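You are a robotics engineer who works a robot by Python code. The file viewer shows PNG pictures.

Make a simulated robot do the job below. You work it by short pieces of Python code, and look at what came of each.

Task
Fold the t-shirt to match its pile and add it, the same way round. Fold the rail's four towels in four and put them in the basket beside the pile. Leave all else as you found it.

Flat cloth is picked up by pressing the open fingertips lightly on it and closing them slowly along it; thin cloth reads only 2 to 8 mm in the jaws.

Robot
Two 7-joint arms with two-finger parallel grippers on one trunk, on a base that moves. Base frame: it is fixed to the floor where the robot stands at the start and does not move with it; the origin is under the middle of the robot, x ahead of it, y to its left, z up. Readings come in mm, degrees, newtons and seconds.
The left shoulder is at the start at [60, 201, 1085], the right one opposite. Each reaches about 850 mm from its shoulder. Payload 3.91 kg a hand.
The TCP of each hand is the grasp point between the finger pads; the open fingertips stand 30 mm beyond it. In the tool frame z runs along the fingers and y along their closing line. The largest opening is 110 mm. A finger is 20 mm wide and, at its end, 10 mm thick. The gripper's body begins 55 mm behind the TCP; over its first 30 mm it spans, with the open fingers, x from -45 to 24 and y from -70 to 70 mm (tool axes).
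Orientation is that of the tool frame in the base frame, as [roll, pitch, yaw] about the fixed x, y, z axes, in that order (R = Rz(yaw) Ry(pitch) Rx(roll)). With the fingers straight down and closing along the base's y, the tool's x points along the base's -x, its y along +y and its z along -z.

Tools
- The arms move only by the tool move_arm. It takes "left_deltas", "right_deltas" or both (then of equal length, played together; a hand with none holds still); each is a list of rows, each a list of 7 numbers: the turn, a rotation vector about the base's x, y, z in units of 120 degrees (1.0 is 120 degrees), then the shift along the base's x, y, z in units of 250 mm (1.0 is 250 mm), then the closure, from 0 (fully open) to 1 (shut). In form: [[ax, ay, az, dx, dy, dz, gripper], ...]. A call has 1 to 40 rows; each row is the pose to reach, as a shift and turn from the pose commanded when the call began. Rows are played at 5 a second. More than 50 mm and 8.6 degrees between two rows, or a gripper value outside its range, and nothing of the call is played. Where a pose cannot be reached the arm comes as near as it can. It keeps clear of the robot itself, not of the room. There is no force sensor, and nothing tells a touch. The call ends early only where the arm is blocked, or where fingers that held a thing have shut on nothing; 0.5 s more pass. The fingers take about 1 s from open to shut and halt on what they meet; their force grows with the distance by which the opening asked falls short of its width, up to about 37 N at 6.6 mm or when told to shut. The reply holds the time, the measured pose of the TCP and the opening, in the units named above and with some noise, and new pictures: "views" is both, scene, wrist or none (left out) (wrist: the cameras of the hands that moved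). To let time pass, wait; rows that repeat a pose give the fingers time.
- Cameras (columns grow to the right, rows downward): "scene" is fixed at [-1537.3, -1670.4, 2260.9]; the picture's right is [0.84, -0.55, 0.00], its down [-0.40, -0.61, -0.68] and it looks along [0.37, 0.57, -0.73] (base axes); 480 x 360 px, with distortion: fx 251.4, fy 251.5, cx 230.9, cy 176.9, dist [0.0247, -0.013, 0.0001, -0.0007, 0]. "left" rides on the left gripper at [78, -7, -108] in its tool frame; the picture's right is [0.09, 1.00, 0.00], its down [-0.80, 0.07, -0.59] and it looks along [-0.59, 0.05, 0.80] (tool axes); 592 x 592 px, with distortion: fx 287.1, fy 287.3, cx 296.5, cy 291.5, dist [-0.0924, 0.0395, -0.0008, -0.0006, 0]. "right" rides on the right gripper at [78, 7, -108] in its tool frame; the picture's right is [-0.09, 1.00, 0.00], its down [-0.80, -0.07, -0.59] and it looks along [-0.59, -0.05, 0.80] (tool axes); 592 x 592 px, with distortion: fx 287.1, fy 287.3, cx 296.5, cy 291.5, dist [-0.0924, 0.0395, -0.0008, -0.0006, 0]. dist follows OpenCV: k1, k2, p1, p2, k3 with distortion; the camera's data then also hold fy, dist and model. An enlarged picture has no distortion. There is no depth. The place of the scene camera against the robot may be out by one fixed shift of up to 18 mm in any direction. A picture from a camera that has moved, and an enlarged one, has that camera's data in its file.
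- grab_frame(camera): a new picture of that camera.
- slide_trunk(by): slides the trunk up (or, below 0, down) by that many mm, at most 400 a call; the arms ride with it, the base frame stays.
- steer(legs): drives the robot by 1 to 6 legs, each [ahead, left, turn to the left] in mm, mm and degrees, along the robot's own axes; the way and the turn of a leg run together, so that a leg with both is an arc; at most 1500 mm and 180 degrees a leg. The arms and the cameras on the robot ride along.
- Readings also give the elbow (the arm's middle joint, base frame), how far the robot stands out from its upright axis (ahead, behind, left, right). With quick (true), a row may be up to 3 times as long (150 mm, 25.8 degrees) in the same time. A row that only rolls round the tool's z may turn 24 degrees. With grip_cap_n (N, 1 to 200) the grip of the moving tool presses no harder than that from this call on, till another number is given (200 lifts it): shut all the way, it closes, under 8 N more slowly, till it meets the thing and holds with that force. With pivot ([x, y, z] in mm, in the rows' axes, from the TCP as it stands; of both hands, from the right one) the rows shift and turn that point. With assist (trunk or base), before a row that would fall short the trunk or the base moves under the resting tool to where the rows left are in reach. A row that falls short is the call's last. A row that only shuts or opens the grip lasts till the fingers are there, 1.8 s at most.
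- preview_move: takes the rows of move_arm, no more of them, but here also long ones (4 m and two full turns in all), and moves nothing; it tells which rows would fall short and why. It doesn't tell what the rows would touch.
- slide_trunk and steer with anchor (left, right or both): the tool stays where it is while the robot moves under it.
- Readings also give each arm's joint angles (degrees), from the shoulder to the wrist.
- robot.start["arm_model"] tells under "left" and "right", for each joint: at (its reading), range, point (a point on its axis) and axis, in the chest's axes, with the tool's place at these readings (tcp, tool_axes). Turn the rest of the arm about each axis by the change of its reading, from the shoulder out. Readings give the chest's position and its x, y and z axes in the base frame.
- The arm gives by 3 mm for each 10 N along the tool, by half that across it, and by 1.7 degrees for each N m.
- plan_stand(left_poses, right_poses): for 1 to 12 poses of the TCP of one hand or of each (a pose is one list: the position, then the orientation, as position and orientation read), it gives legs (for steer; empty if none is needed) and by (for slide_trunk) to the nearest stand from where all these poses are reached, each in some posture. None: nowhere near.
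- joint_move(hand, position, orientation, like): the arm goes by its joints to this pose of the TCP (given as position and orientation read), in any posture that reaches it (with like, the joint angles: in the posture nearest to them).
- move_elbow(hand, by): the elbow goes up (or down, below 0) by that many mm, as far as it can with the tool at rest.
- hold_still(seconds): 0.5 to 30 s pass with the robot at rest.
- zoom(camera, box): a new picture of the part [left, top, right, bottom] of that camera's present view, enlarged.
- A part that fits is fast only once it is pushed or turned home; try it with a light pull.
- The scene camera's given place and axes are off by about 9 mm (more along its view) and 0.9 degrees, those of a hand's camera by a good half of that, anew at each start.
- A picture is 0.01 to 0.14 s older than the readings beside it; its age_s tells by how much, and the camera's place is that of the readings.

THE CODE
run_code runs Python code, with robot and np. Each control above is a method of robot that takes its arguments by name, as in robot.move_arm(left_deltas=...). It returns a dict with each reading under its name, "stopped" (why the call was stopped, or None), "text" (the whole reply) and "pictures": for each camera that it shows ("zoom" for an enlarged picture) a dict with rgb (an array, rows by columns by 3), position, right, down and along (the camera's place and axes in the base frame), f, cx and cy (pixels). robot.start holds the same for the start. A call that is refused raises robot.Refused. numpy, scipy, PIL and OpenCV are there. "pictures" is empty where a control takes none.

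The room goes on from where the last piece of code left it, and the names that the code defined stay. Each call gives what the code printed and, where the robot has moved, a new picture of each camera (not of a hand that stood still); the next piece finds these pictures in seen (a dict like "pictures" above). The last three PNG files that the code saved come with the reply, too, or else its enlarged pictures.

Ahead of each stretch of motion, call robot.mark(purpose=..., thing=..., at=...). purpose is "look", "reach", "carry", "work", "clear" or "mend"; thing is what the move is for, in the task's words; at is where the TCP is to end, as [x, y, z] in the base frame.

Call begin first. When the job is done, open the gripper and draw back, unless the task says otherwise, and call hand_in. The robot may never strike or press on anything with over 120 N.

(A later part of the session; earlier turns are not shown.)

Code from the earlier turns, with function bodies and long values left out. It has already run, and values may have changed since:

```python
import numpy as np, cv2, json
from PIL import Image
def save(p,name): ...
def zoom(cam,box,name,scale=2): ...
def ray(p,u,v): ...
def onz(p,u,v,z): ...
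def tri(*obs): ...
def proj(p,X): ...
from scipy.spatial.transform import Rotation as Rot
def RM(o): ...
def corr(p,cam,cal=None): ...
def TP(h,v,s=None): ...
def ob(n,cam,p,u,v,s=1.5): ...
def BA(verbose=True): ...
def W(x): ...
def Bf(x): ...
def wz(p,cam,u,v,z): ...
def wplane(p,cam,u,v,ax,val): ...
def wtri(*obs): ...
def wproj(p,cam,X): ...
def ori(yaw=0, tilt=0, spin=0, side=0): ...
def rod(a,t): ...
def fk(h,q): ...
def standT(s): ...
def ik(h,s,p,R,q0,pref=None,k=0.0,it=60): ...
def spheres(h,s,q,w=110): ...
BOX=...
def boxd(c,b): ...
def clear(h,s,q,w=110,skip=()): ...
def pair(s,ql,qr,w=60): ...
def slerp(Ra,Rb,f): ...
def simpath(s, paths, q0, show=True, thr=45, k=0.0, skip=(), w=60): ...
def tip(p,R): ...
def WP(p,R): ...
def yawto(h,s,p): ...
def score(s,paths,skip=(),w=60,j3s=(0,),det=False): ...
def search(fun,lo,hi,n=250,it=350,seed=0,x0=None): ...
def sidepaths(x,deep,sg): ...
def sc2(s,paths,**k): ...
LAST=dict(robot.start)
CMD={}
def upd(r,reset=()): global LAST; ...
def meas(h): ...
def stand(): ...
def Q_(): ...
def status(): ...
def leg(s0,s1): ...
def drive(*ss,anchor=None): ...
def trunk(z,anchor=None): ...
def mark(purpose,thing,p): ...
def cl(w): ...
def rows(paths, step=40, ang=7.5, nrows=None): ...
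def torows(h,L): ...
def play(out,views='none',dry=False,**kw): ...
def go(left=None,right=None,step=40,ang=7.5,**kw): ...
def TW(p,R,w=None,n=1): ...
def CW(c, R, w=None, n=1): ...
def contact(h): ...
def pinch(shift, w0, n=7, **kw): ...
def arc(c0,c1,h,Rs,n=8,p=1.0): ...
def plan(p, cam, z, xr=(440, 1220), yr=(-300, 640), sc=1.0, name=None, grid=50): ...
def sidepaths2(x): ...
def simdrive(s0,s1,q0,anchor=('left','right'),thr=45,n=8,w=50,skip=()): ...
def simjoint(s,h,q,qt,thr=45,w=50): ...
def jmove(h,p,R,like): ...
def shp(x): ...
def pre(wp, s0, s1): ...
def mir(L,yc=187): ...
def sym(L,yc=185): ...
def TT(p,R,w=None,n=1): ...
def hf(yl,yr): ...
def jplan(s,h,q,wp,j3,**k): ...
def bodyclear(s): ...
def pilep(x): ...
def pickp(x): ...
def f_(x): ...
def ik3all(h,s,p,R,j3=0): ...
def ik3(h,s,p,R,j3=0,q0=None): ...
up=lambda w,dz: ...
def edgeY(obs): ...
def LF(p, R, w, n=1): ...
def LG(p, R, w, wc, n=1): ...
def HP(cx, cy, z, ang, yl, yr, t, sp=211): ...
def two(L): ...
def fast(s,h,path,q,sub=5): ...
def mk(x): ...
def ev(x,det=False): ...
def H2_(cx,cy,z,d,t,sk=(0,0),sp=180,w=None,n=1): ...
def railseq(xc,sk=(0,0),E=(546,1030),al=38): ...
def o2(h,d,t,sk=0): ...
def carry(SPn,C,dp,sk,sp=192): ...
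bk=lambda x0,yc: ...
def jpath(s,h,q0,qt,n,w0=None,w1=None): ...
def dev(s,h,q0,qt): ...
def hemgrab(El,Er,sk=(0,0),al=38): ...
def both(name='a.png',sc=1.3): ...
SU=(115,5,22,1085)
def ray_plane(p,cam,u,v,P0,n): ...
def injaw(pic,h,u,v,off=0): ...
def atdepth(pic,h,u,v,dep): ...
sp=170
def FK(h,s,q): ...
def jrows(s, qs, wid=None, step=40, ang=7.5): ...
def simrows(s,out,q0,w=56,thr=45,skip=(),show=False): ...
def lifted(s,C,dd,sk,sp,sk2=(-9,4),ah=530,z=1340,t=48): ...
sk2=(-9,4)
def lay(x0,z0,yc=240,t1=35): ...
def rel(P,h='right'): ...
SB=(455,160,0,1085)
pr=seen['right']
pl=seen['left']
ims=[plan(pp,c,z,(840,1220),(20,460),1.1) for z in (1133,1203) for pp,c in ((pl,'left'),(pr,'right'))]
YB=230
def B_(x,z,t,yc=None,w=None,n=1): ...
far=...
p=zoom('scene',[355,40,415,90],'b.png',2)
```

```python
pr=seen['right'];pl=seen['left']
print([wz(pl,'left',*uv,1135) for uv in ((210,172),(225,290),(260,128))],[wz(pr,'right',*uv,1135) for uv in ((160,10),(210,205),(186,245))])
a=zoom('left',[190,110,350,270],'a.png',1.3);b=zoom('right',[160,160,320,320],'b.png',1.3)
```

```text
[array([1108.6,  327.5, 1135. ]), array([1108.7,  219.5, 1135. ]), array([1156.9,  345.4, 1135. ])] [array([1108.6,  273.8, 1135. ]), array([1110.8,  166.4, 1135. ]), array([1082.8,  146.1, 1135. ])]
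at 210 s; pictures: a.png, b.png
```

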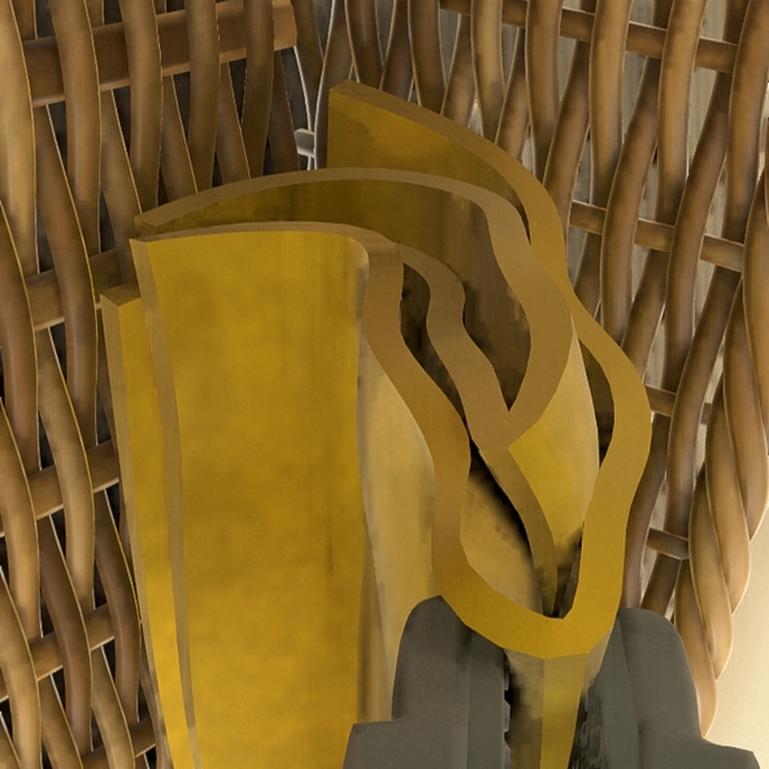

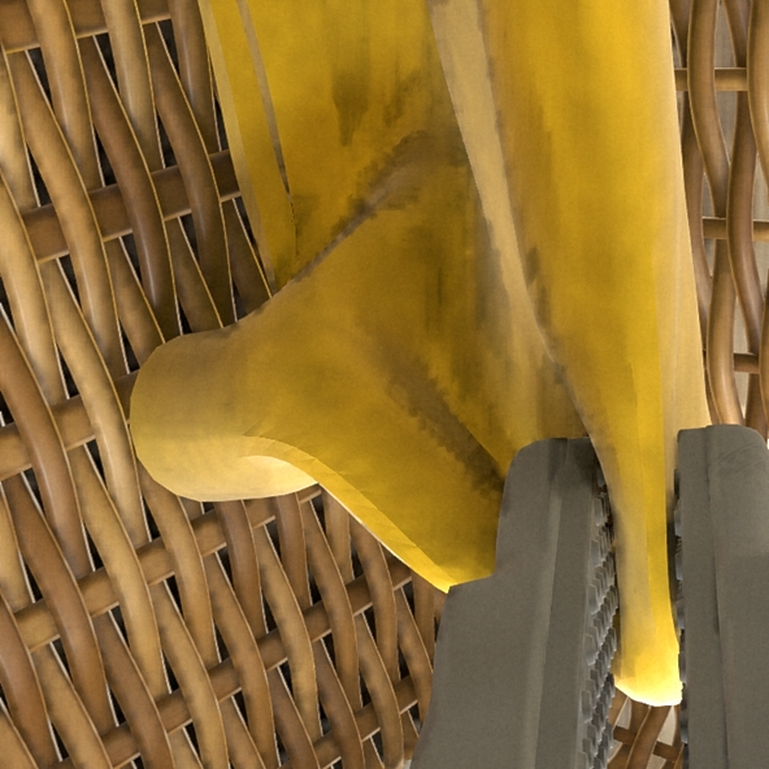

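```python
far2=[B_(1062,1219,47),B_(1032,1197,38),B_(1015,1168,29),B_(1011,1153,25)]
q2=simpath(stand(),two(far2),Q_(),w=12)
go(**two(far2),step=22,ang=6,views='wrist');status()
p=zoom('scene',[355,40,415,90],'b.png',2)
```

```text
0 l [1040  320 1239] q [-21  15  -6  85 -23  38 -74] el [ 595  443 1402]  {} 
0 r [1040  143 1239] q [-41  29 -10  77 -41  46 134] el [ 631  -44 1400]  {} 
1 l [1014  320 1220] q [-21  15  -6  85 -20  47 -75] el [ 592  444 1402]  {'bfront': (32, 'body')} 
1 r [1014  143 1221] q [-40  28  -8  77 -34  54 131] el [ 632  -49 1400]  {'bfront': (32, 'body')} 
2 l [1001  320 1194] q [-19  17  -6  84 -17  55 -76] el [ 605  441 1399]  {'bfront': (18, 'body')} 
2 r [1000  143 1194] q [-37  30  -6  75 -28  60 128] el [ 644  -47 1395]  {'bfront': (18, 'body')} 
3 l [ 998  320 1180] q [-18  19  -6  83 -15  57 -77] el [ 615  438 1397]  {'bfront': (14, 'body'), 'bleft': (34, 'cam'), 'shelf': (37, 'fing')} 
3 r [ 998  143 1180] q [-36  32  -5  74 -26  63 126] el [ 653  -44 1391]  {'bfront': (14, 'body'), 'shelf': (37, 'fing')} 
t 211.4 stand [ 452.6  159.2   -0.2 1084.2]
  left tcp [ 996.6  318.9 1182.2] tip [1009.3  314.1 1155.4] d [-1.9 -0.8  2.3] ang 0.4 w 7.4 q [-19  17  -5  84 -16  57 -76] el [ 611.  440. 1399.] {'shelf': (41, 'fing'), 'bfront': (9, 'body'), 'bleft': (37, 'cam')}
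  right tcp [ 997.   143.3 1185.7] tip [1010.   145.6 1158.7] d [-1.3  0.3  5.6] ang 0.8 w 8.1 q [-37  30  -6  76 -26  62 127] el [ 650.  -48. 1395.] {'bfront': (10, 'body')}
at 211 s; pictures: scene, right, left, b.png
```

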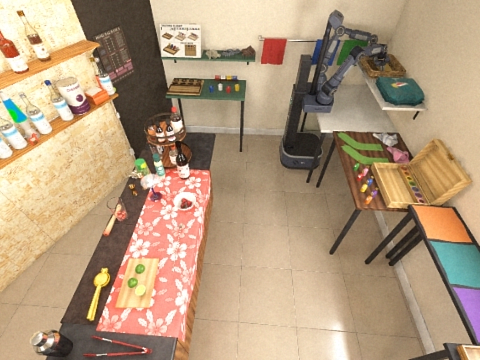

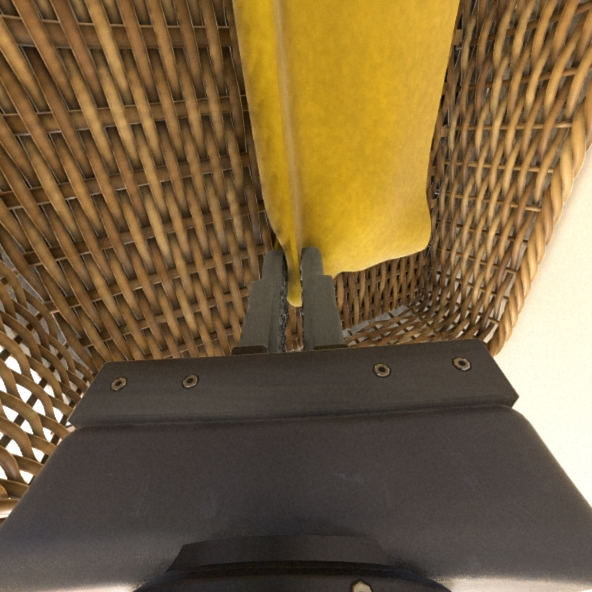

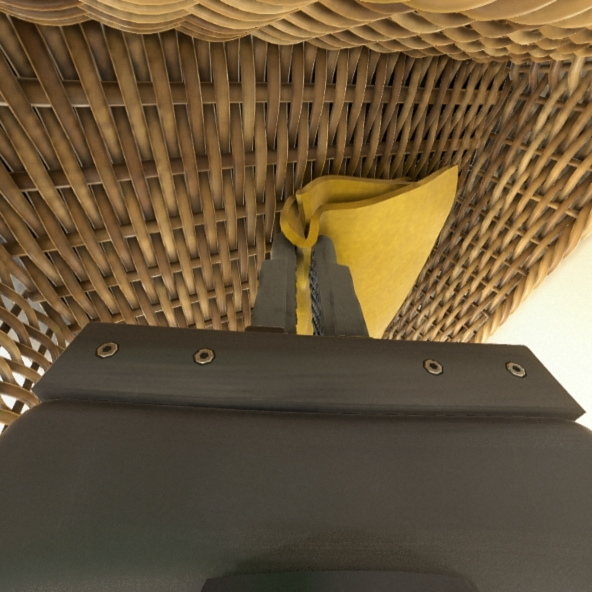

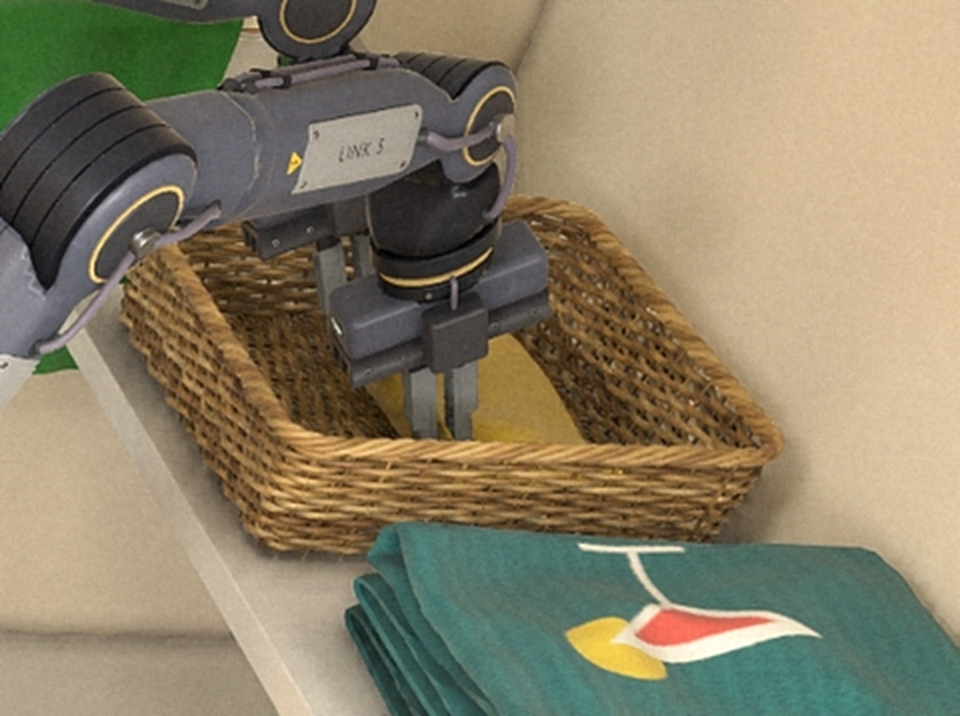

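```python
out=[B_(1011,1162,25,w=36,n=3),B_(1003,1195,25,w=42,n=2),B_(985,1290,35,w=46)]
q2=simpath(stand(),two(out),Q_(),w=40)
mark('clear','yellow towel',out[-1][0][0])
go(**two(out),views='wrist');status()
p=zoom('scene',[355,40,415,90],'b.png',2)
```

```text
0 l [ 998  320 1189] q [-19  19  -5  81 -16  59 -77] el [ 614  438 1397]  {'shelf': (35, 'fing'), 'bfront': (11, 'body'), 'bleft': (38, 'cam')} 
0 r [ 998  143 1189] q [-37  31  -6  73 -25  64 125] el [ 652  -43 1392]  {'shelf': (38, 'fing'), 'bfront': (12, 'body')} 
1 l [ 990  320 1222] q [-20  17  -5  77 -16  65 -76] el [ 605  439 1400]  {'bfront': (22, 'body')} 
1 r [ 990  143 1222] q [-38  30  -5  69 -25  69 125] el [ 645  -44 1395]  {'bfront': (21, 'body')} 
2 l [ 968  320 1314] q [-25  10  -3  73 -21  68 -74] el [ 566  451 1406]  {} 
2 r [ 968  143 1315] q [-45  24  -6  64 -31  73 127] el [ 610  -55 1407]  {} 
t 214.6 stand [ 452.6  159.2   -0.2 1084. ]
  left tcp [ 966.8  319.3 1313.8] tip [ 983.9  314.6 1289.5] d [-1.2 -0.4 -0.5] ang 0.2 w 46.2 q [-25   9  -2  75 -22  68 -73] el [ 563.  454. 1406.] {}
  right tcp [ 966.3  142.7 1314. ] tip [ 983.4  144.7 1289.4] d [-1.5 -0.3 -0.5] ang 0.3 w 44.8 q [-46  23  -6  66 -31  74 128] el [ 609.  -60. 1409.] {}
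at 215 s; pictures: scene, right, left, b.png
```

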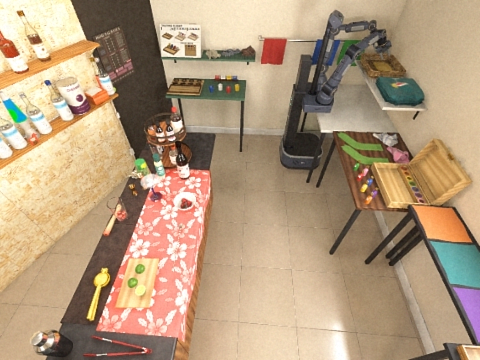

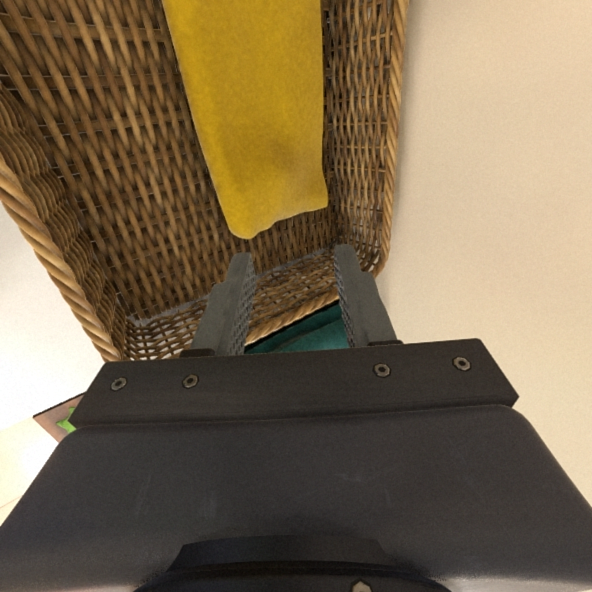

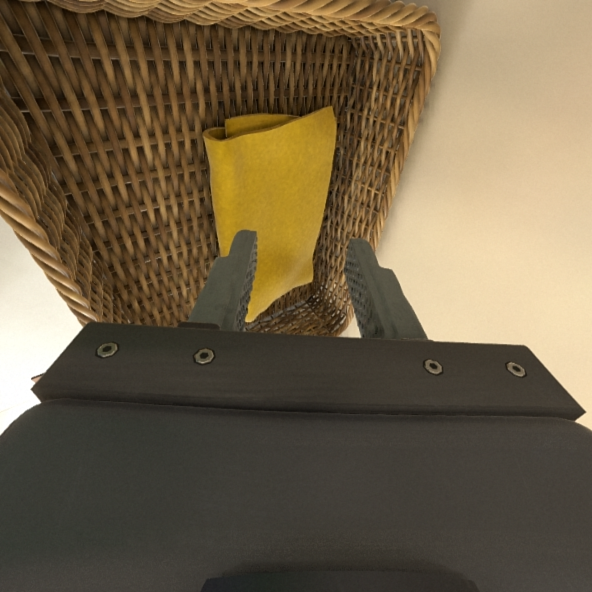

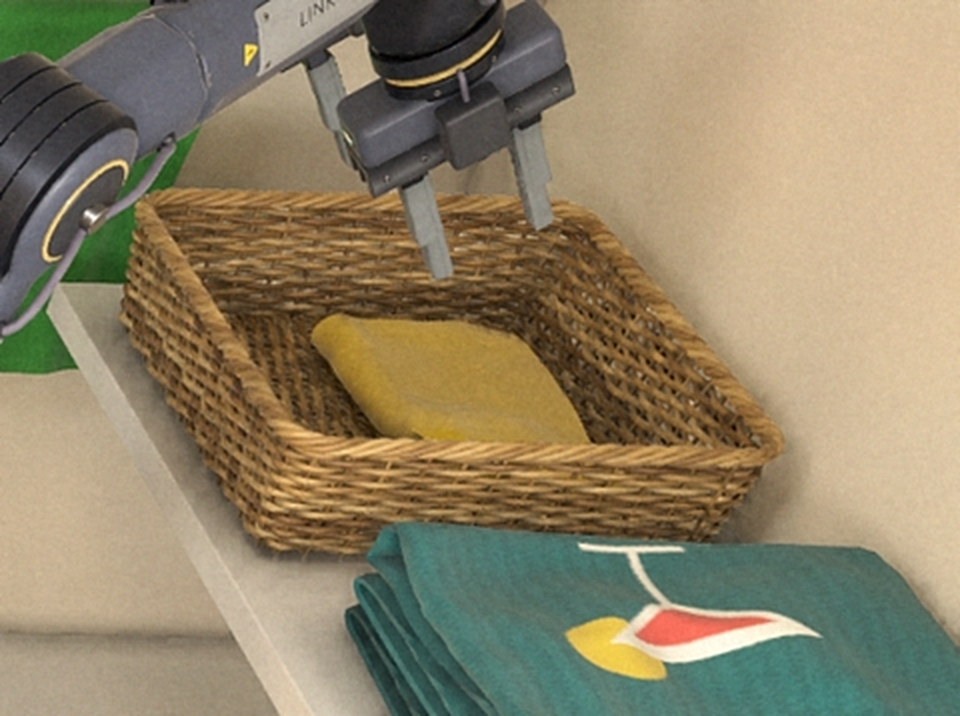

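```python
pr=seen['right'];pl=seen['left']
a=zoom('left',[190,70,350,230],'a.png',1.3)
ims=[plan(pp,c,1160,(840,1220),(20,460),1.6) for pp,c in ((pl,'left'),(pr,'right'))]
Image.fromarray(np.hstack(ims)).save('b.png')
print(wtri((pl,'left',250,321),(pr,'right',248,238)),wtri((pl,'left',312,280),(pr,'right',328,205)),wtri((pl,'left',204,133),(p,'scene',318,328)))
```

```text
(array([1008.3,  119. , 1172.7]), [0.2, 0.2]) (array([1124.8,  118. , 1149.8]), [0.2, 0.2]) (array([ 988.1,  336.1, 1154. ]), [1.5, 1.5])
at 215 s; pictures: a.png, b.png
```

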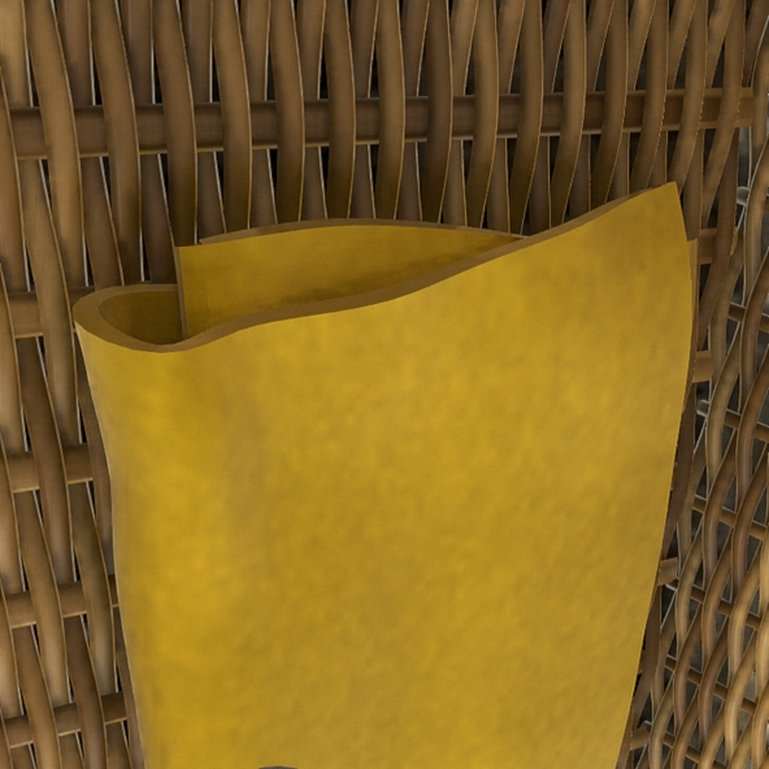

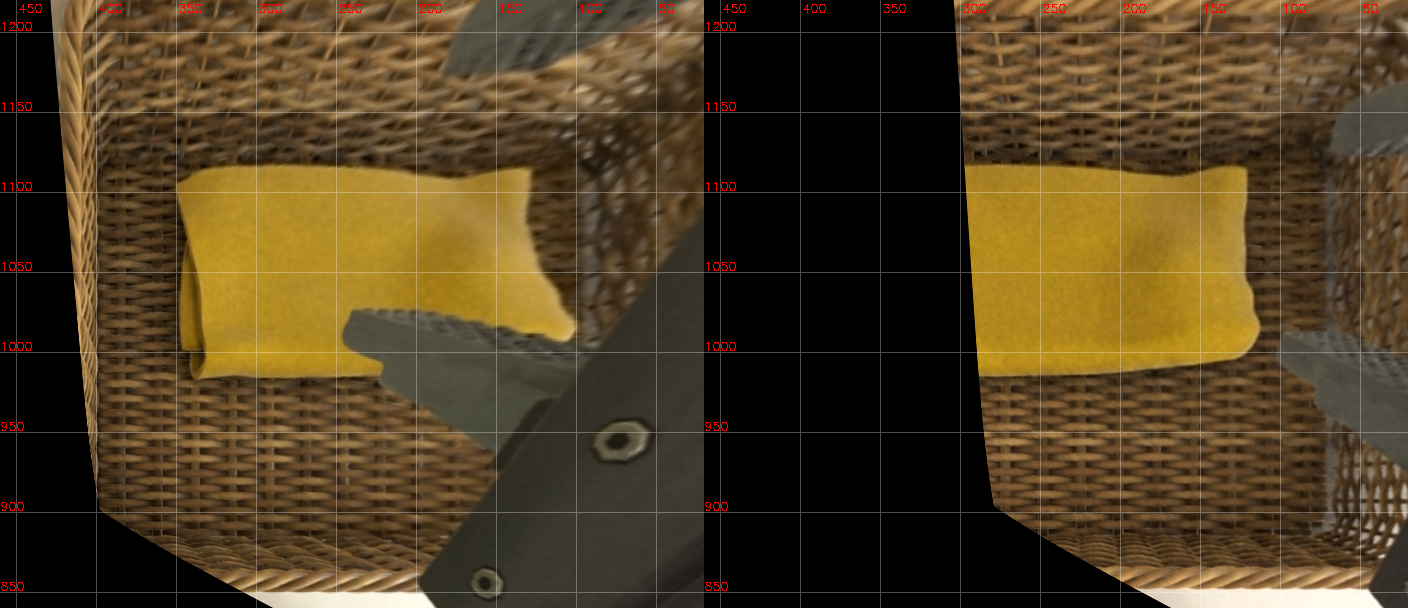

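```python
def arc(s0,s1,f):
    a,l,t=leg(s0,s1);ph=np.radians(t)*f;d=np.array([a,l])*f
    if abs(ph)>1e-4: d=np.array([[np.sin(ph),np.cos(ph)-1],[1-np.cos(ph),np.sin(ph)]])/ph@d
    d=Rot.from_euler('z',s0[2],degrees=True).as_matrix()[:2,:2]@d
    return (s0[0]+d[0],s0[1]+d[1],s0[2]+t*f,s0[3])
def simarc(ss,q,w=50,thr=60,skip=()):
    for s0,s1 in zip(ss,ss[1:]):
        worst={h:{} for h in q};bw=(1e9,)
        for f in np.linspace(0,1,15)[1:]:
            s=arc(s0,s1,f);bw=min(bw,bodyclear(s))
            for h in q:
                for kk,v in clear(h,s,q[h],w,skip+('self',)).items():
                    if kk!='self' and v[0]<worst[h].get(kk,(thr,))[0]: worst[h][kk]=v
        print('leg',leg(s0,s1),'mid',np.round(arc(s0,s1,.5)),worst,bw)
SR=(18,-255,90,1085);s=stand();q0=Q_()
simarc([s,SR],q0);simarc([s,(230,90,5,1085),SR],q0);simarc([s,(260,60,12,1085),SR],q0)
a,b=H2_(18,350,1020,90,82,w=46)
for order in (('left','right'),('right','left')):
    qq=q0
    for h in order:
        qt,q2=jplan(SR,h,qq,a if h=='left' else b,-5);print(np.round(dev(SR,h,qq[h],qt)));qq=q2
```

```text
leg [-667.0, 14.8, 90.2] mid [ 149.   42.   45. 1084.] {'left': {'rail': (39, 'fing'), 'towels': (31, 'fing'), 'wallY': (49, 'cam')}, 'right': {}} (54, 'chest-table', '', 0)
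leg [-225.4, -59.9, 5.2] mid [ 341.  127.    2. 1084.] {'left': {}, 'right': {}} (54, 'chest-table', '', 0)
leg [-436.5, -84.3, 85.0] mid [  57.  -41.   48. 1085.] {'left': {}, 'right': {}} (95, 'chest-table', '', 0)
leg [-202.2, -79.1, 12.2] mid [ 354.  115.    6. 1084.] {'left': {}, 'right': {}} (54, 'chest-table', '', 0)
leg [-429.5, -11.0, 78.0] mid [  83.  -55.   51. 1085.] {'left': {}, 'right': {}} (55, 'chest-table', '', 0)
joint left [ -21   47   -5  118   21  -67 -112] {} (10, 'wrist', 'cam') min tip z 1020
[118.   0.]
joint right [-21  47  -5 118  21 -67  68] {} (-9, 'body', 'cam') min tip z 1020
[144.   0.]
joint right [-21  47  -5 118  21 -67  68] {} (20, 'body', 'cam') min tip z 1020
[144.   0.]
joint left [ -21   47   -5  118   21  -67 -112] {} (14, 'body', 'cam') min tip z 1020
[118.   0.]
at 215 s; pictures: none, as the robot has not moved
```

```python
for spn in (220,260):
    a,b=H2_(18,350,1020,90,82,sp=spn,w=46);print('sp',spn)
    for order in (('left','right'),('right','left')):
        qq=q0
        for h in order:
            qt,q2=jplan(SR,h,qq,a if h=='left' else b,-5);qq=q2
    out,Q=jrows(SR,[q0,qq],46);print('together',min(pair(SR,x['left'],x['right'],46) for x in Q));q5=simrows(SR,out,q0,w=46)
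    simpath(SR,two(railseq(18)),q5,w=46,skip=('towels',))
    print('straight rows');q6=simpath(SR,two([(a,b)]+railseq(18)[:1]),q0,w=46)
```

```text
sp 220
joint left [ -18   45   -5  119   18  -67 -111] {} (16, 'wrist', 'cam') min tip z 1020
joint right [-18  45  -5 119  18 -67  69] {} (18, 'body', 'cam') min tip z 1020
joint right [-18  45  -5 119  18 -67  69] {} (26, 'body', 'cam') min tip z 1020
joint left [ -18   45   -5  119   18  -67 -111] {} (46, 'body', 'cam') min tip z 1020
together (-40, 'flange', 'cam')
12 rows {'left': [-40, 51, -32, 119, 18, -61, -92], 'right': [-50, 57, -44, 119, 17, -58, 101]} {'left': {}, 'right': {}} (-40, 'flange', 'cam') err 0.0 zmin 1020 maxdq 17
0 l [-72 472 978] q [-19  94 -33  58  23 -91 -90] el [ -72  122 1100]  {} 
0 r [108 472 978] q [-24  98 -44  58  34 -88  96] el [  76  110 1088]  {} (-8, 'upper', 'upper')
1 l [ -72  530 1022] q [-16  94 -34  42  22 -77 -93] el [ -89  128 1093]  {} 
1 r [ 108  530 1022] q [-19  97 -45  42  33 -75  91] el [ 101  120 1084]  {} (26, 'flange', 'cam')
2 l [ -72  535 1044] q [-17  92 -34  43  22 -76 -93] el [ -89  127 1108]  {} 
2 r [ 108  535 1044] q [-20  95 -46  43  32 -74  91] el [ 100  120 1099]  {} (26, 'flange', 'cam')
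straight rows
0 l [ -92  320 1024] q [ -19   45   -7  119 -162   66   70] el [-191   31 1336]  {} 
0 r [ 128  320 1024] q [-70 100 -83 120   2 -48 166] el [ -95  -83 1139]  {'self': (23, 'fore')} (-17, 'upper', 'upper')
1 l [-72 472 978] q [ -19   94  -32   58 -158   91   89] el [ -75  123 1101]  {} 
1 r [108 472 978] q [-34 117 -83  58  73 -69 110] el [  9  54 999]  {'self': (23, 'fore')} (-14, 'upper', 'upper')
sp 260
joint left [ -14   44   -5  121   14  -66 -111] {} (22, 'wrist', 'cam') min tip z 1020
joint right [-14  44  -5 121  14 -66  69] {} (49, 'body', 'cam') min tip z 1020
joint right [-14  44  -5 121  14 -66  69] {} (31, 'body', 'cam') min tip z 1020
joint left [ -14   44   -5  121   14  -66 -111] {} (80, 'body', 'cam') min tip z 1020
together (-22, 'flange', 'cam')
12 rows {'left': [-35, 48, -30, 121, 14, -62, -93], 'right': [-45, 54, -42, 121, 14, -60, 99]} {'left': {}, 'right': {}} (-22, 'flange', 'cam') err 0.0 zmin 1020 maxdq 17
0 l [-72 472 978] q [-17  93 -29  58  19 -92 -92] el [ -83  126 1102]  {} 
0 r [108 472 978] q [-22  97 -40  58  30 -89  94] el [  87  115 1093]  {} (26, 'flange', 'cam')
1 l [ -72  530 1022] q [-15  94 -30  42  18 -78 -95] el [ -96  130 1095]  {} 
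1 r [ 108  530 1022] q [-18  96 -41  42  29 -76  90] el [ 109  123 1088]  {} (26, 'flange', 'cam')
2 l [ -72  535 1044] q [-15  91 -30  43  18 -76 -95] el [ -97  129 1110]  {} 
2 r [ 108  535 1044] q [-19  94 -42  43  29 -74  90] el [ 108  123 1102]  {} (26, 'flange', 'cam')
straight rows
0 l [-112  320 1024] q [ -39   47  -31  120 -158   61   84] el [-114   -4 1354] ERR 19 {} 
0 r [ 148  320 1024] q [-67  98 -83 121   2 -51 163] el [ -86  -65 1150]  {} (-26, 'upper', 'upper')
1 l [-72 472 978] q [ -19   94  -31   58 -158   91   89] el [ -75  123 1101]  {} 
1 r [108 472 978] q [-34 117 -82  58  72 -70 110] el [  10   55 1001]  {'self': (41, 'fore')} (-9, 'upper', 'upper')
at 215 s; pictures: none, as the robot has not moved
```

```python
mark('reach','red towel',(18,470,980))
drive((240,80,8,1085),SR);s=stand();print(s)
a,b=H2_(18,360,1020,90,85,sp=240,w=46)
for h,wp in (('right',b),('left',a)):
    qt,q2=jplan(s,h,Q_(),wp,-5);print(dev(s,h,Q_()[h],qt));jmove(h,wp[0],wp[1],qt)
L=[H2_(18,490,994,90,128,sp=186,w=46)]
simpath(s,two(L),Q_(),w=46)
go(**two(L));status();pl,pr=both()
```

```text
(np.float64(28.45629243576035), np.float64(-248.6620988828223), 89.6, 1084.0)
joint right [-17  48  -5 118  16 -71  70] {} (25, 'body', 'cam') min tip z 1020
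(np.float64(142.5504096021151), np.float64(0.0))
joint left [ -13   46   -5  120   12  -71 -110] {} (70, 'body', 'cam') min tip z 1020
(np.float64(114.05380840181472), np.float64(0.0))
0 l [-75 466 976] q [  -7   88  -11   63    0  -97 -101] el [-135  146 1111]  {} 
0 r [111 466 976] q [ -9  89  -9  60   0 -96  77] el [ 183  143 1106]  {} (32, 'flange', 'cam')
t 229.1 stand [  28.5 -248.7   89.6 1084.1]
  left tcp [-74.6 466.2 974.4] tip [-74.6 489.8 992.9] d [ 0.4 -0.2 -1.1] ang 0.1 w 46.2 q [  -8   88  -12   62    2  -97 -101] el [-134.  143. 1112.] {}
  right tcp [111.4 465.6 975.3] tip [111.4 489.3 993.8] d [ 0.4 -0.7 -0.2] ang 0.2 w 44.8 q [ -8  88  -9  62  -1 -96  76] el [ 183.  142. 1109.] {}
at 229 s; pictures: scene, right, left, a.png
```

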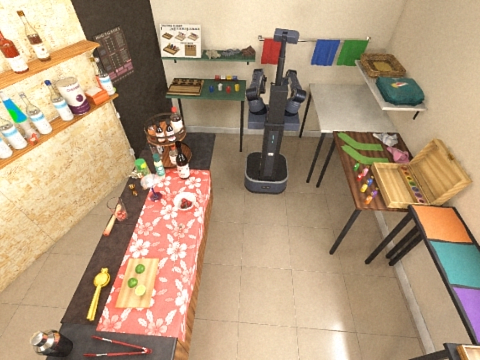

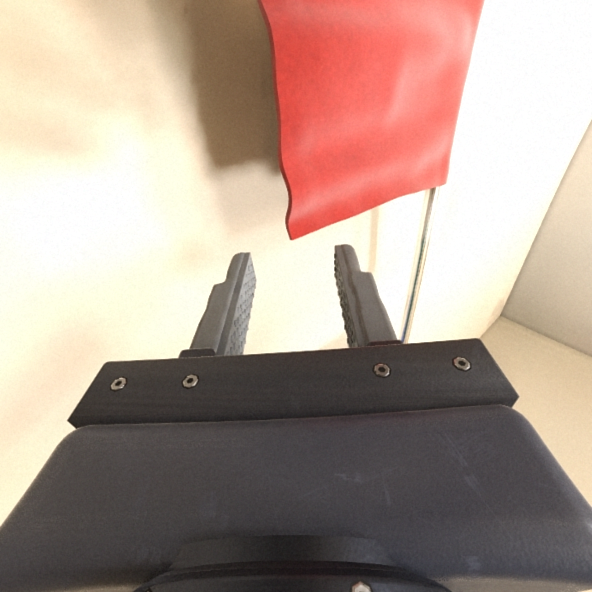

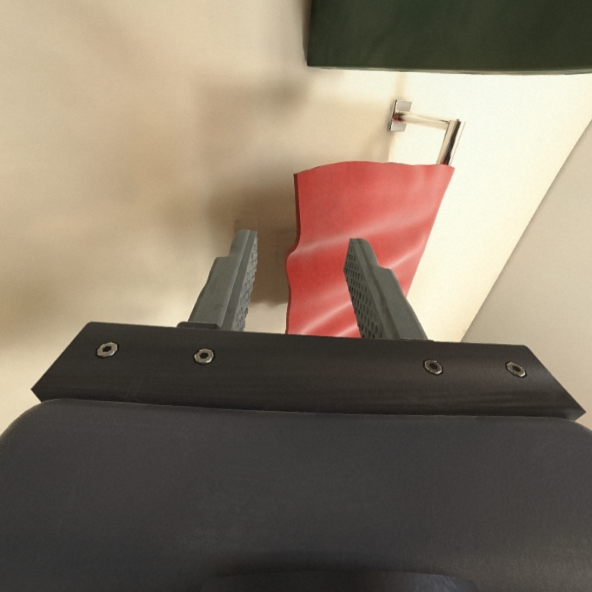

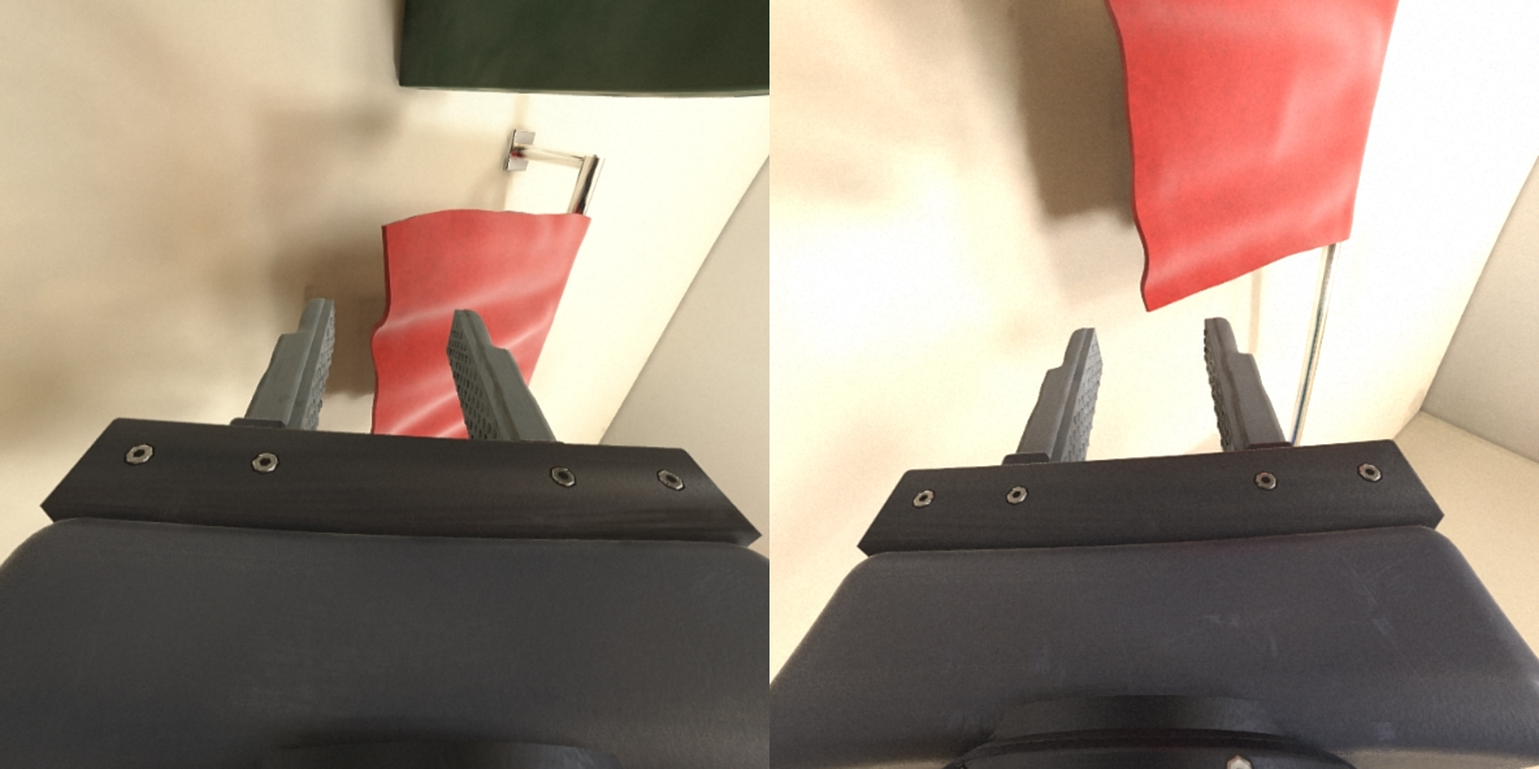

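```python
p=zoom('scene',[250,30,310,75],'a.png',2)
for z in (1024,1032,1040): print(z,wz(pl,'left',296,174,z),wz(pr,'right',292,239,z))
print('top',wplane(pl,'left',453,167,1,548),wplane(pr,'right',446,184,1,548))
```

```text
1024 [ -99.4  538.2 1024. ] [ 122.5  531.3 1024. ]
1032 [ -96.3  548.  1032. ] [ 129.5  542.8 1032. ]
1040 [ -93.3  557.7 1040. ] [ 136.6  554.4 1040. ]
top [ -86.5  548.  1271.4] [ 146.7  548.  1278.9]
at 229 s; pictures: a.png
```

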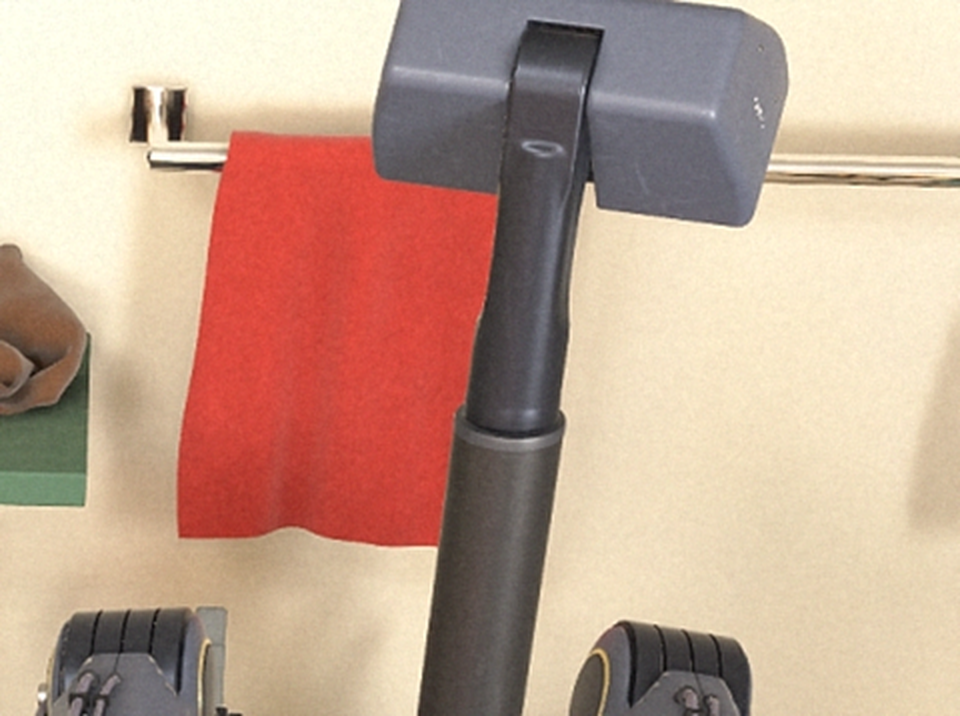

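```python
P,e=wtri((p,'scene',179,537),(pl,'left',296,174));print(P,e)
z=P[2]
print([wz(pl,'left',*uv,z).round() for uv in ((296,174),(297,200),(299,230),(287,262),(289,300))])
print([wz(pr,'right',*uv,z).round() for uv in ((292,239),(287,222),(289,195),(281,160),(277,100),(272,35))])
print('yellow top-to-hem check: z top',wtri((p,'scene',232,133),(pl,'left',453,167)))
```

```text
[ -96.6  547.  1031.2] [0.1, 0.1]
[array([ -97.,  547., 1031.]), array([ -80.,  544., 1031.]), array([ -59.,  539., 1031.]), array([ -26.,  550., 1031.]), array([   9.,  543., 1031.])]
[array([ 129.,  542., 1031.]), array([ 116.,  546., 1031.]), array([  94.,  540., 1031.]), array([  71.,  545., 1031.]), array([  36.,  542., 1031.]), array([   5.,  540., 1031.])]
yellow top-to-hem check: z top (array([ -83.4,  554.4, 1286.7]), [0.7, 0.7])
at 229 s; pictures: none, as the robot has not moved
```

```python
def hemgrab(El,Er,sk=(0,0),al=38):
    P={}
    for h,E,k in (('left',El,sk[0]),('right',Er,sk[1])):
        R=o2(h,90,90+al,k);E=np.array(E,float)
        P[h]=[TW(E+[0,8,6],R,46,3),TW(E+[0,20,27],R,46,2)]
    return P
P=hemgrab((-73,543,1031),(106,543,1031));simpath(stand(),P,Q_(),w=46,skip=('towels',))
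mark('reach','red towel',P['left'][-1][0])
go(**P);status();pl,pr=both()
```

```text
0 l [ -73  527 1019] q [  -8   89  -12   47    1  -82 -101] el [-131  146 1106]  {} 
0 r [ 106  527 1019] q [ -9  91  -8  44   0 -81  76] el [ 182  143 1097]  {} (25, 'flange', 'cam')
1 l [ -73  539 1040] q [  -8   88  -12   45    1  -79 -101] el [-131  146 1113]  {} 
1 r [ 106  539 1040] q [ -9  90  -8  42   0 -77  76] el [ 182  143 1104]  {} (25, 'flange', 'cam')
t 230.6 stand [  28.5 -248.7   89.6 1084. ]
  left tcp [ -72.7  539.6 1038.7] tip [ -72.6  563.2 1057.2] d [ 0.3  0.2 -0.8] ang 0.1 w 46.2 q [  -9   88  -12   45    2  -79 -102] el [-133.  142. 1113.] {'towels': (-6, 'fing')}
  right tcp [ 106.4  540.2 1039.5] tip [ 106.5  564.  1057.8] d [ 0.4  0.9 -0. ] ang 0.4 w 44.8 q [ -9  89  -8  43  -1 -78  76] el [ 181.  142. 1109.] {'towels': (-7, 'fing')}
at 231 s; pictures: scene, right, left, a.png
```

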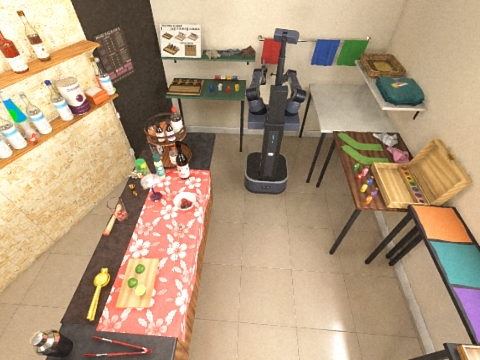

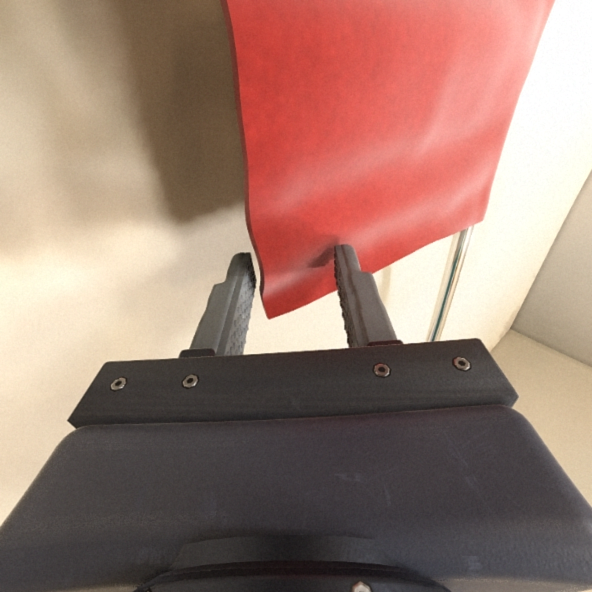

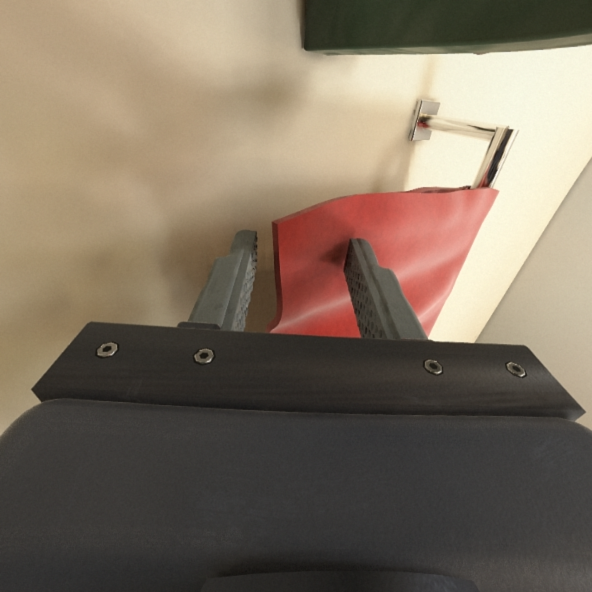

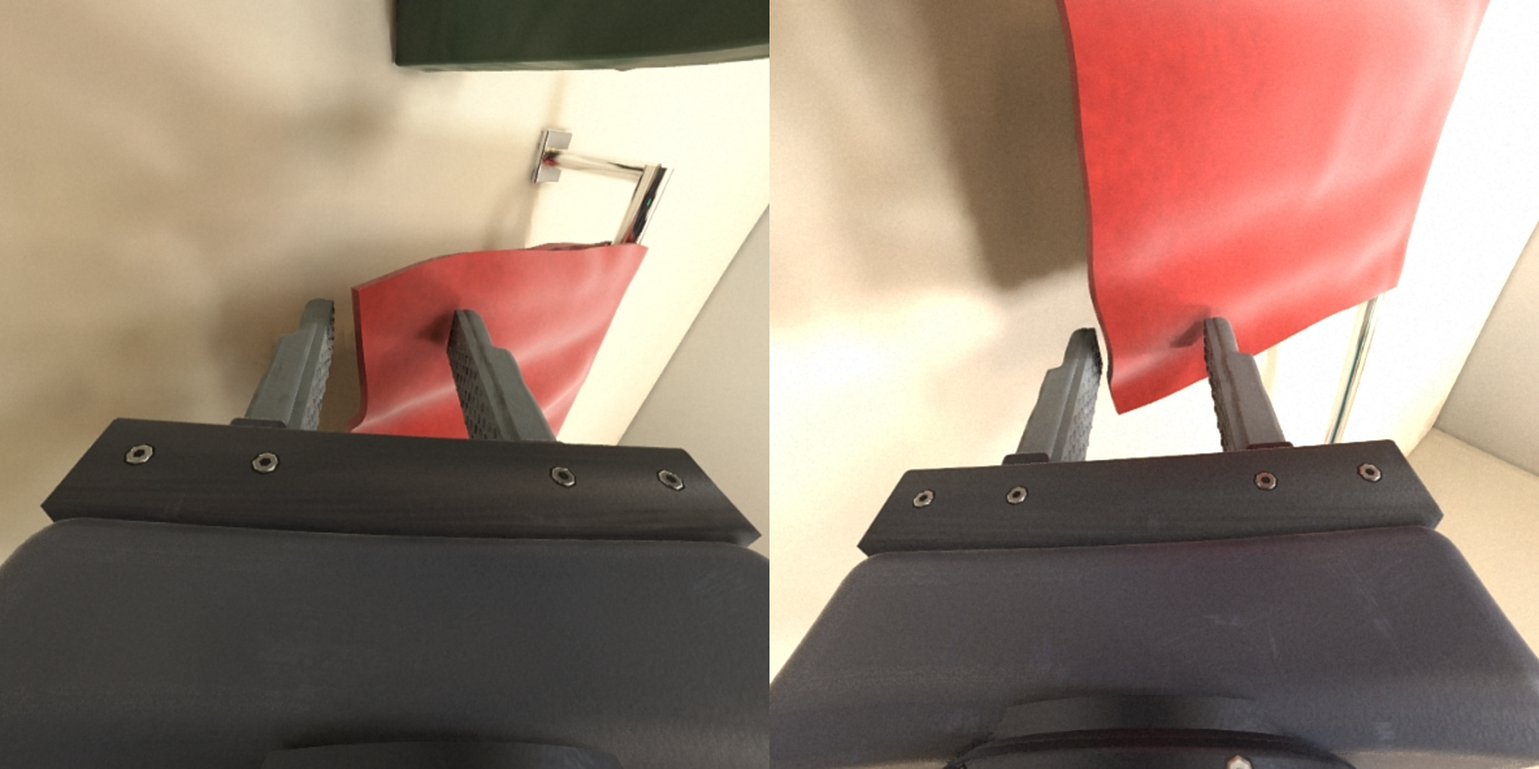

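```python
mark('work','red towel',CMD['left'][0])
r=go(left=[(CMD['left'][0]+[0,0,2],CMD['left'][1],0,3)],right=[(CMD['right'][0]+[0,0,2],CMD['right'][1],0,3)])
status();a=zoom('left',[236,180,376,320],'x.png',1);b=zoom('right',[226,190,366,330],'x.png',1);Image.fromarray(np.hstack([a['rgb'],b['rgb']])).save('x.png')
```

```text
t 238.0 stand [  28.5 -248.7   89.6 1084. ]
  left tcp [ -73.   539.3 1041.2] tip [ -73.   562.9 1059.7] d [ 0.  -0.  -0.3] ang 0.1 w 3.0 q [  -9   88  -12   46    2  -79 -102] el [-133.  142. 1116.] {'towels': (-13, 'fing')}
  right tcp [ 106.4  540.2 1040.6] tip [ 106.5  563.9 1059. ] d [ 0.4  0.9 -0.9] ang 0.4 w 8.1 q [ -9  89  -8  43  -1 -78  76] el [ 181.  142. 1109.] {'towels': (-15, 'fing')}
at 238 s; pictures: scene, right, left, x.png
```

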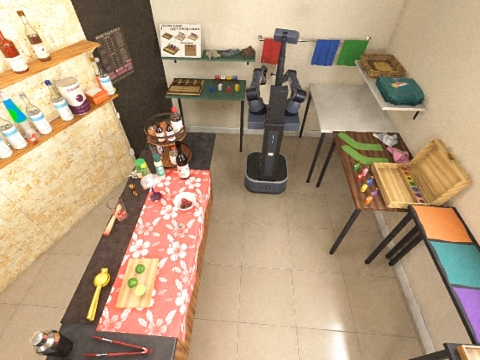

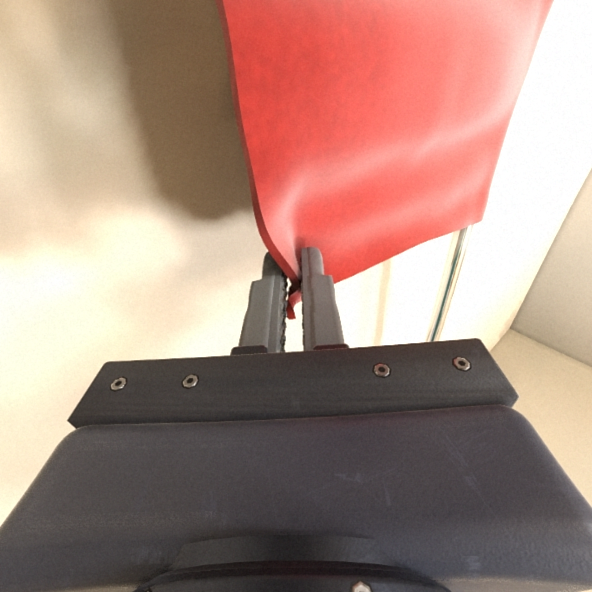

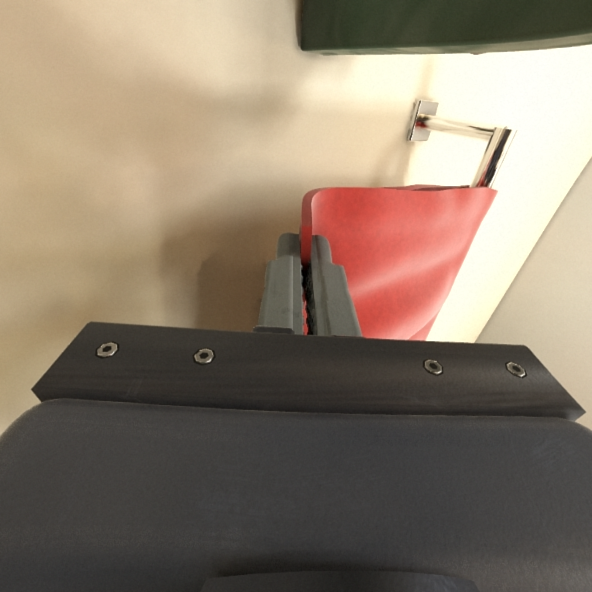

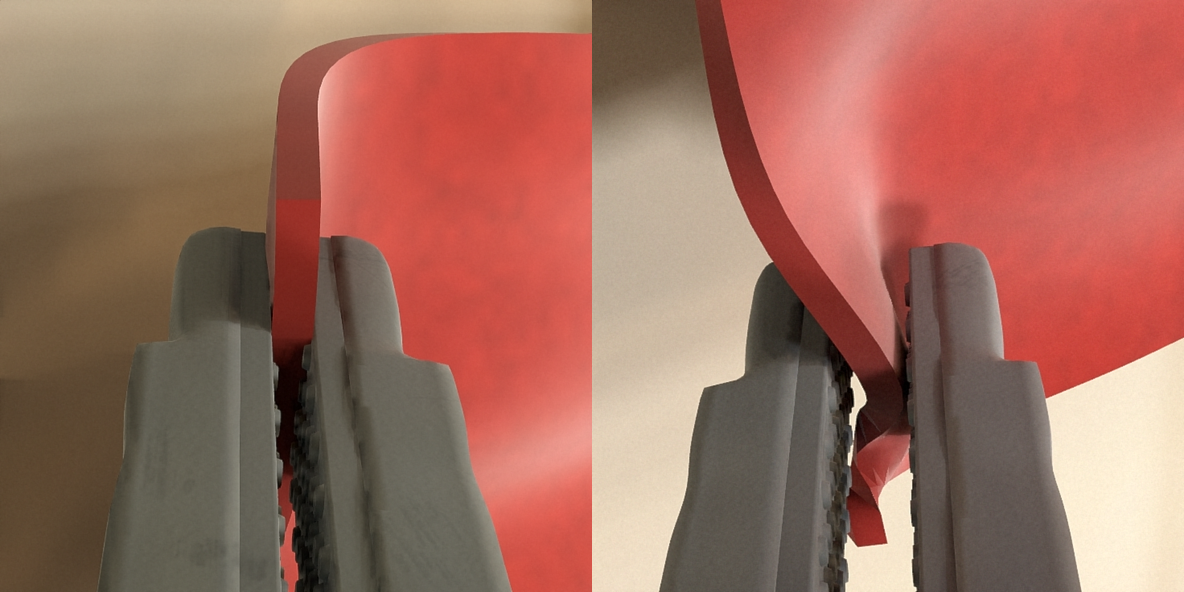

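```python
ps=seen['scene']
for z in (900,1000,1100): print(z,[wz(ps,'scene',u,v,z).round() for u,v in ((210,171),(214,134),(197,280))])
print('floor',[wz(ps,'scene',u,v,0).round() for u,v in ((207,240),(195,330))])
pull=[H2_(16,500,1080,90,120),H2_(18,380,1180,90,105),H2_(24,305,1320,90,85)]
q=simpath(stand(),two(pull),Q_(),w=10,skip=('towels',))
s1=(28,-460,89.6,1085);simarc([stand(),s1,SU],q,w=10)
```

```text
900 [array([-468., -986.,  900.]), array([-492., -546.,  900.]), array([ -429., -1781.,   900.])]
1000 [array([ -448., -1080.,  1000.]), array([-470., -673., 1000.]), array([ -412., -1817.,  1000.])]
1100 [array([ -428., -1174.,  1100.]), array([-449., -799., 1100.]), array([ -395., -1852.,  1100.])]
floor [array([ -550., -1073.,     0.]), array([ -532., -1840.,     0.])]
0 l [ -74  474 1065] q [ -13   71  -12   77    4  -85 -103] el [-142  123 1213]  {} 
0 r [ 106  474 1065] q [-13  73  -6  74   2 -85  72] el [ 200  123 1204]  {} (25, 'flange', 'cam')
1 l [ -72  351 1172] q [ -24   37   -9  113   13  -74 -112] el [-186   -1 1365]  {} 
1 r [ 108  351 1172] q [-21  39  -1 111  15 -75  62] el [ 248    8 1357]  {} (26, 'flange', 'cam')
2 l [ -66  275 1323] q [ -41    6   -6  109   67  -41 -167] el [-265 -160 1408]  {} 
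2 r [ 114  275 1323] q [-35   8   3 108  67 -43  13] el [ 320 -154 1408]  {} (26, 'flange', 'cam')
leg [-211.3, -1.0, 0.0] mid [  28. -354.   90. 1084.] {'left': {}, 'right': {}} (228, 'chest-table', '', 0)
leg [459.7, 200.9, -67.6] mid [   1. -214.   56. 1085.] {'left': {}, 'right': {}} (129, 'base-leg', (-282, 240), 0)
at 238 s; pictures: none, as the robot has not moved
```

```python
def held():
    w=(LAST['left_width'],LAST['right_width']);print('widths',w)
    if min(w)<1.5: raise RuntimeError('lost grip?')
mark('carry','red towel',(596,196,1322))
go(**two(pull));held()
drive(s1,SU);held();status()
p=zoom('scene',[300,30,390,120],'a.png',2)
```

```text
widths (3.0, 4.1)
widths (3.0, 4.1)
t 246.0 stand [ 105.1   -2.9   22.8 1083.8]
  left tcp [ 552.5  282.8 1322.5] tip [ 580.   294.5 1320. ] d [0. 0. 0.] ang 0.0 w 3.0 q [ -40    7   -4  108   67  -42 -166] el [  75.  300. 1408.] {}
  right tcp [ 623.7  116.9 1322.7] tip [ 651.2  128.6 1320.1] d [0. 0. 0.] ang 0.0 w 4.1 q [-36   7   0 108  67 -42  13] el [ 303. -239. 1408.] {}
at 246 s; pictures: scene, right, left, a.png
```

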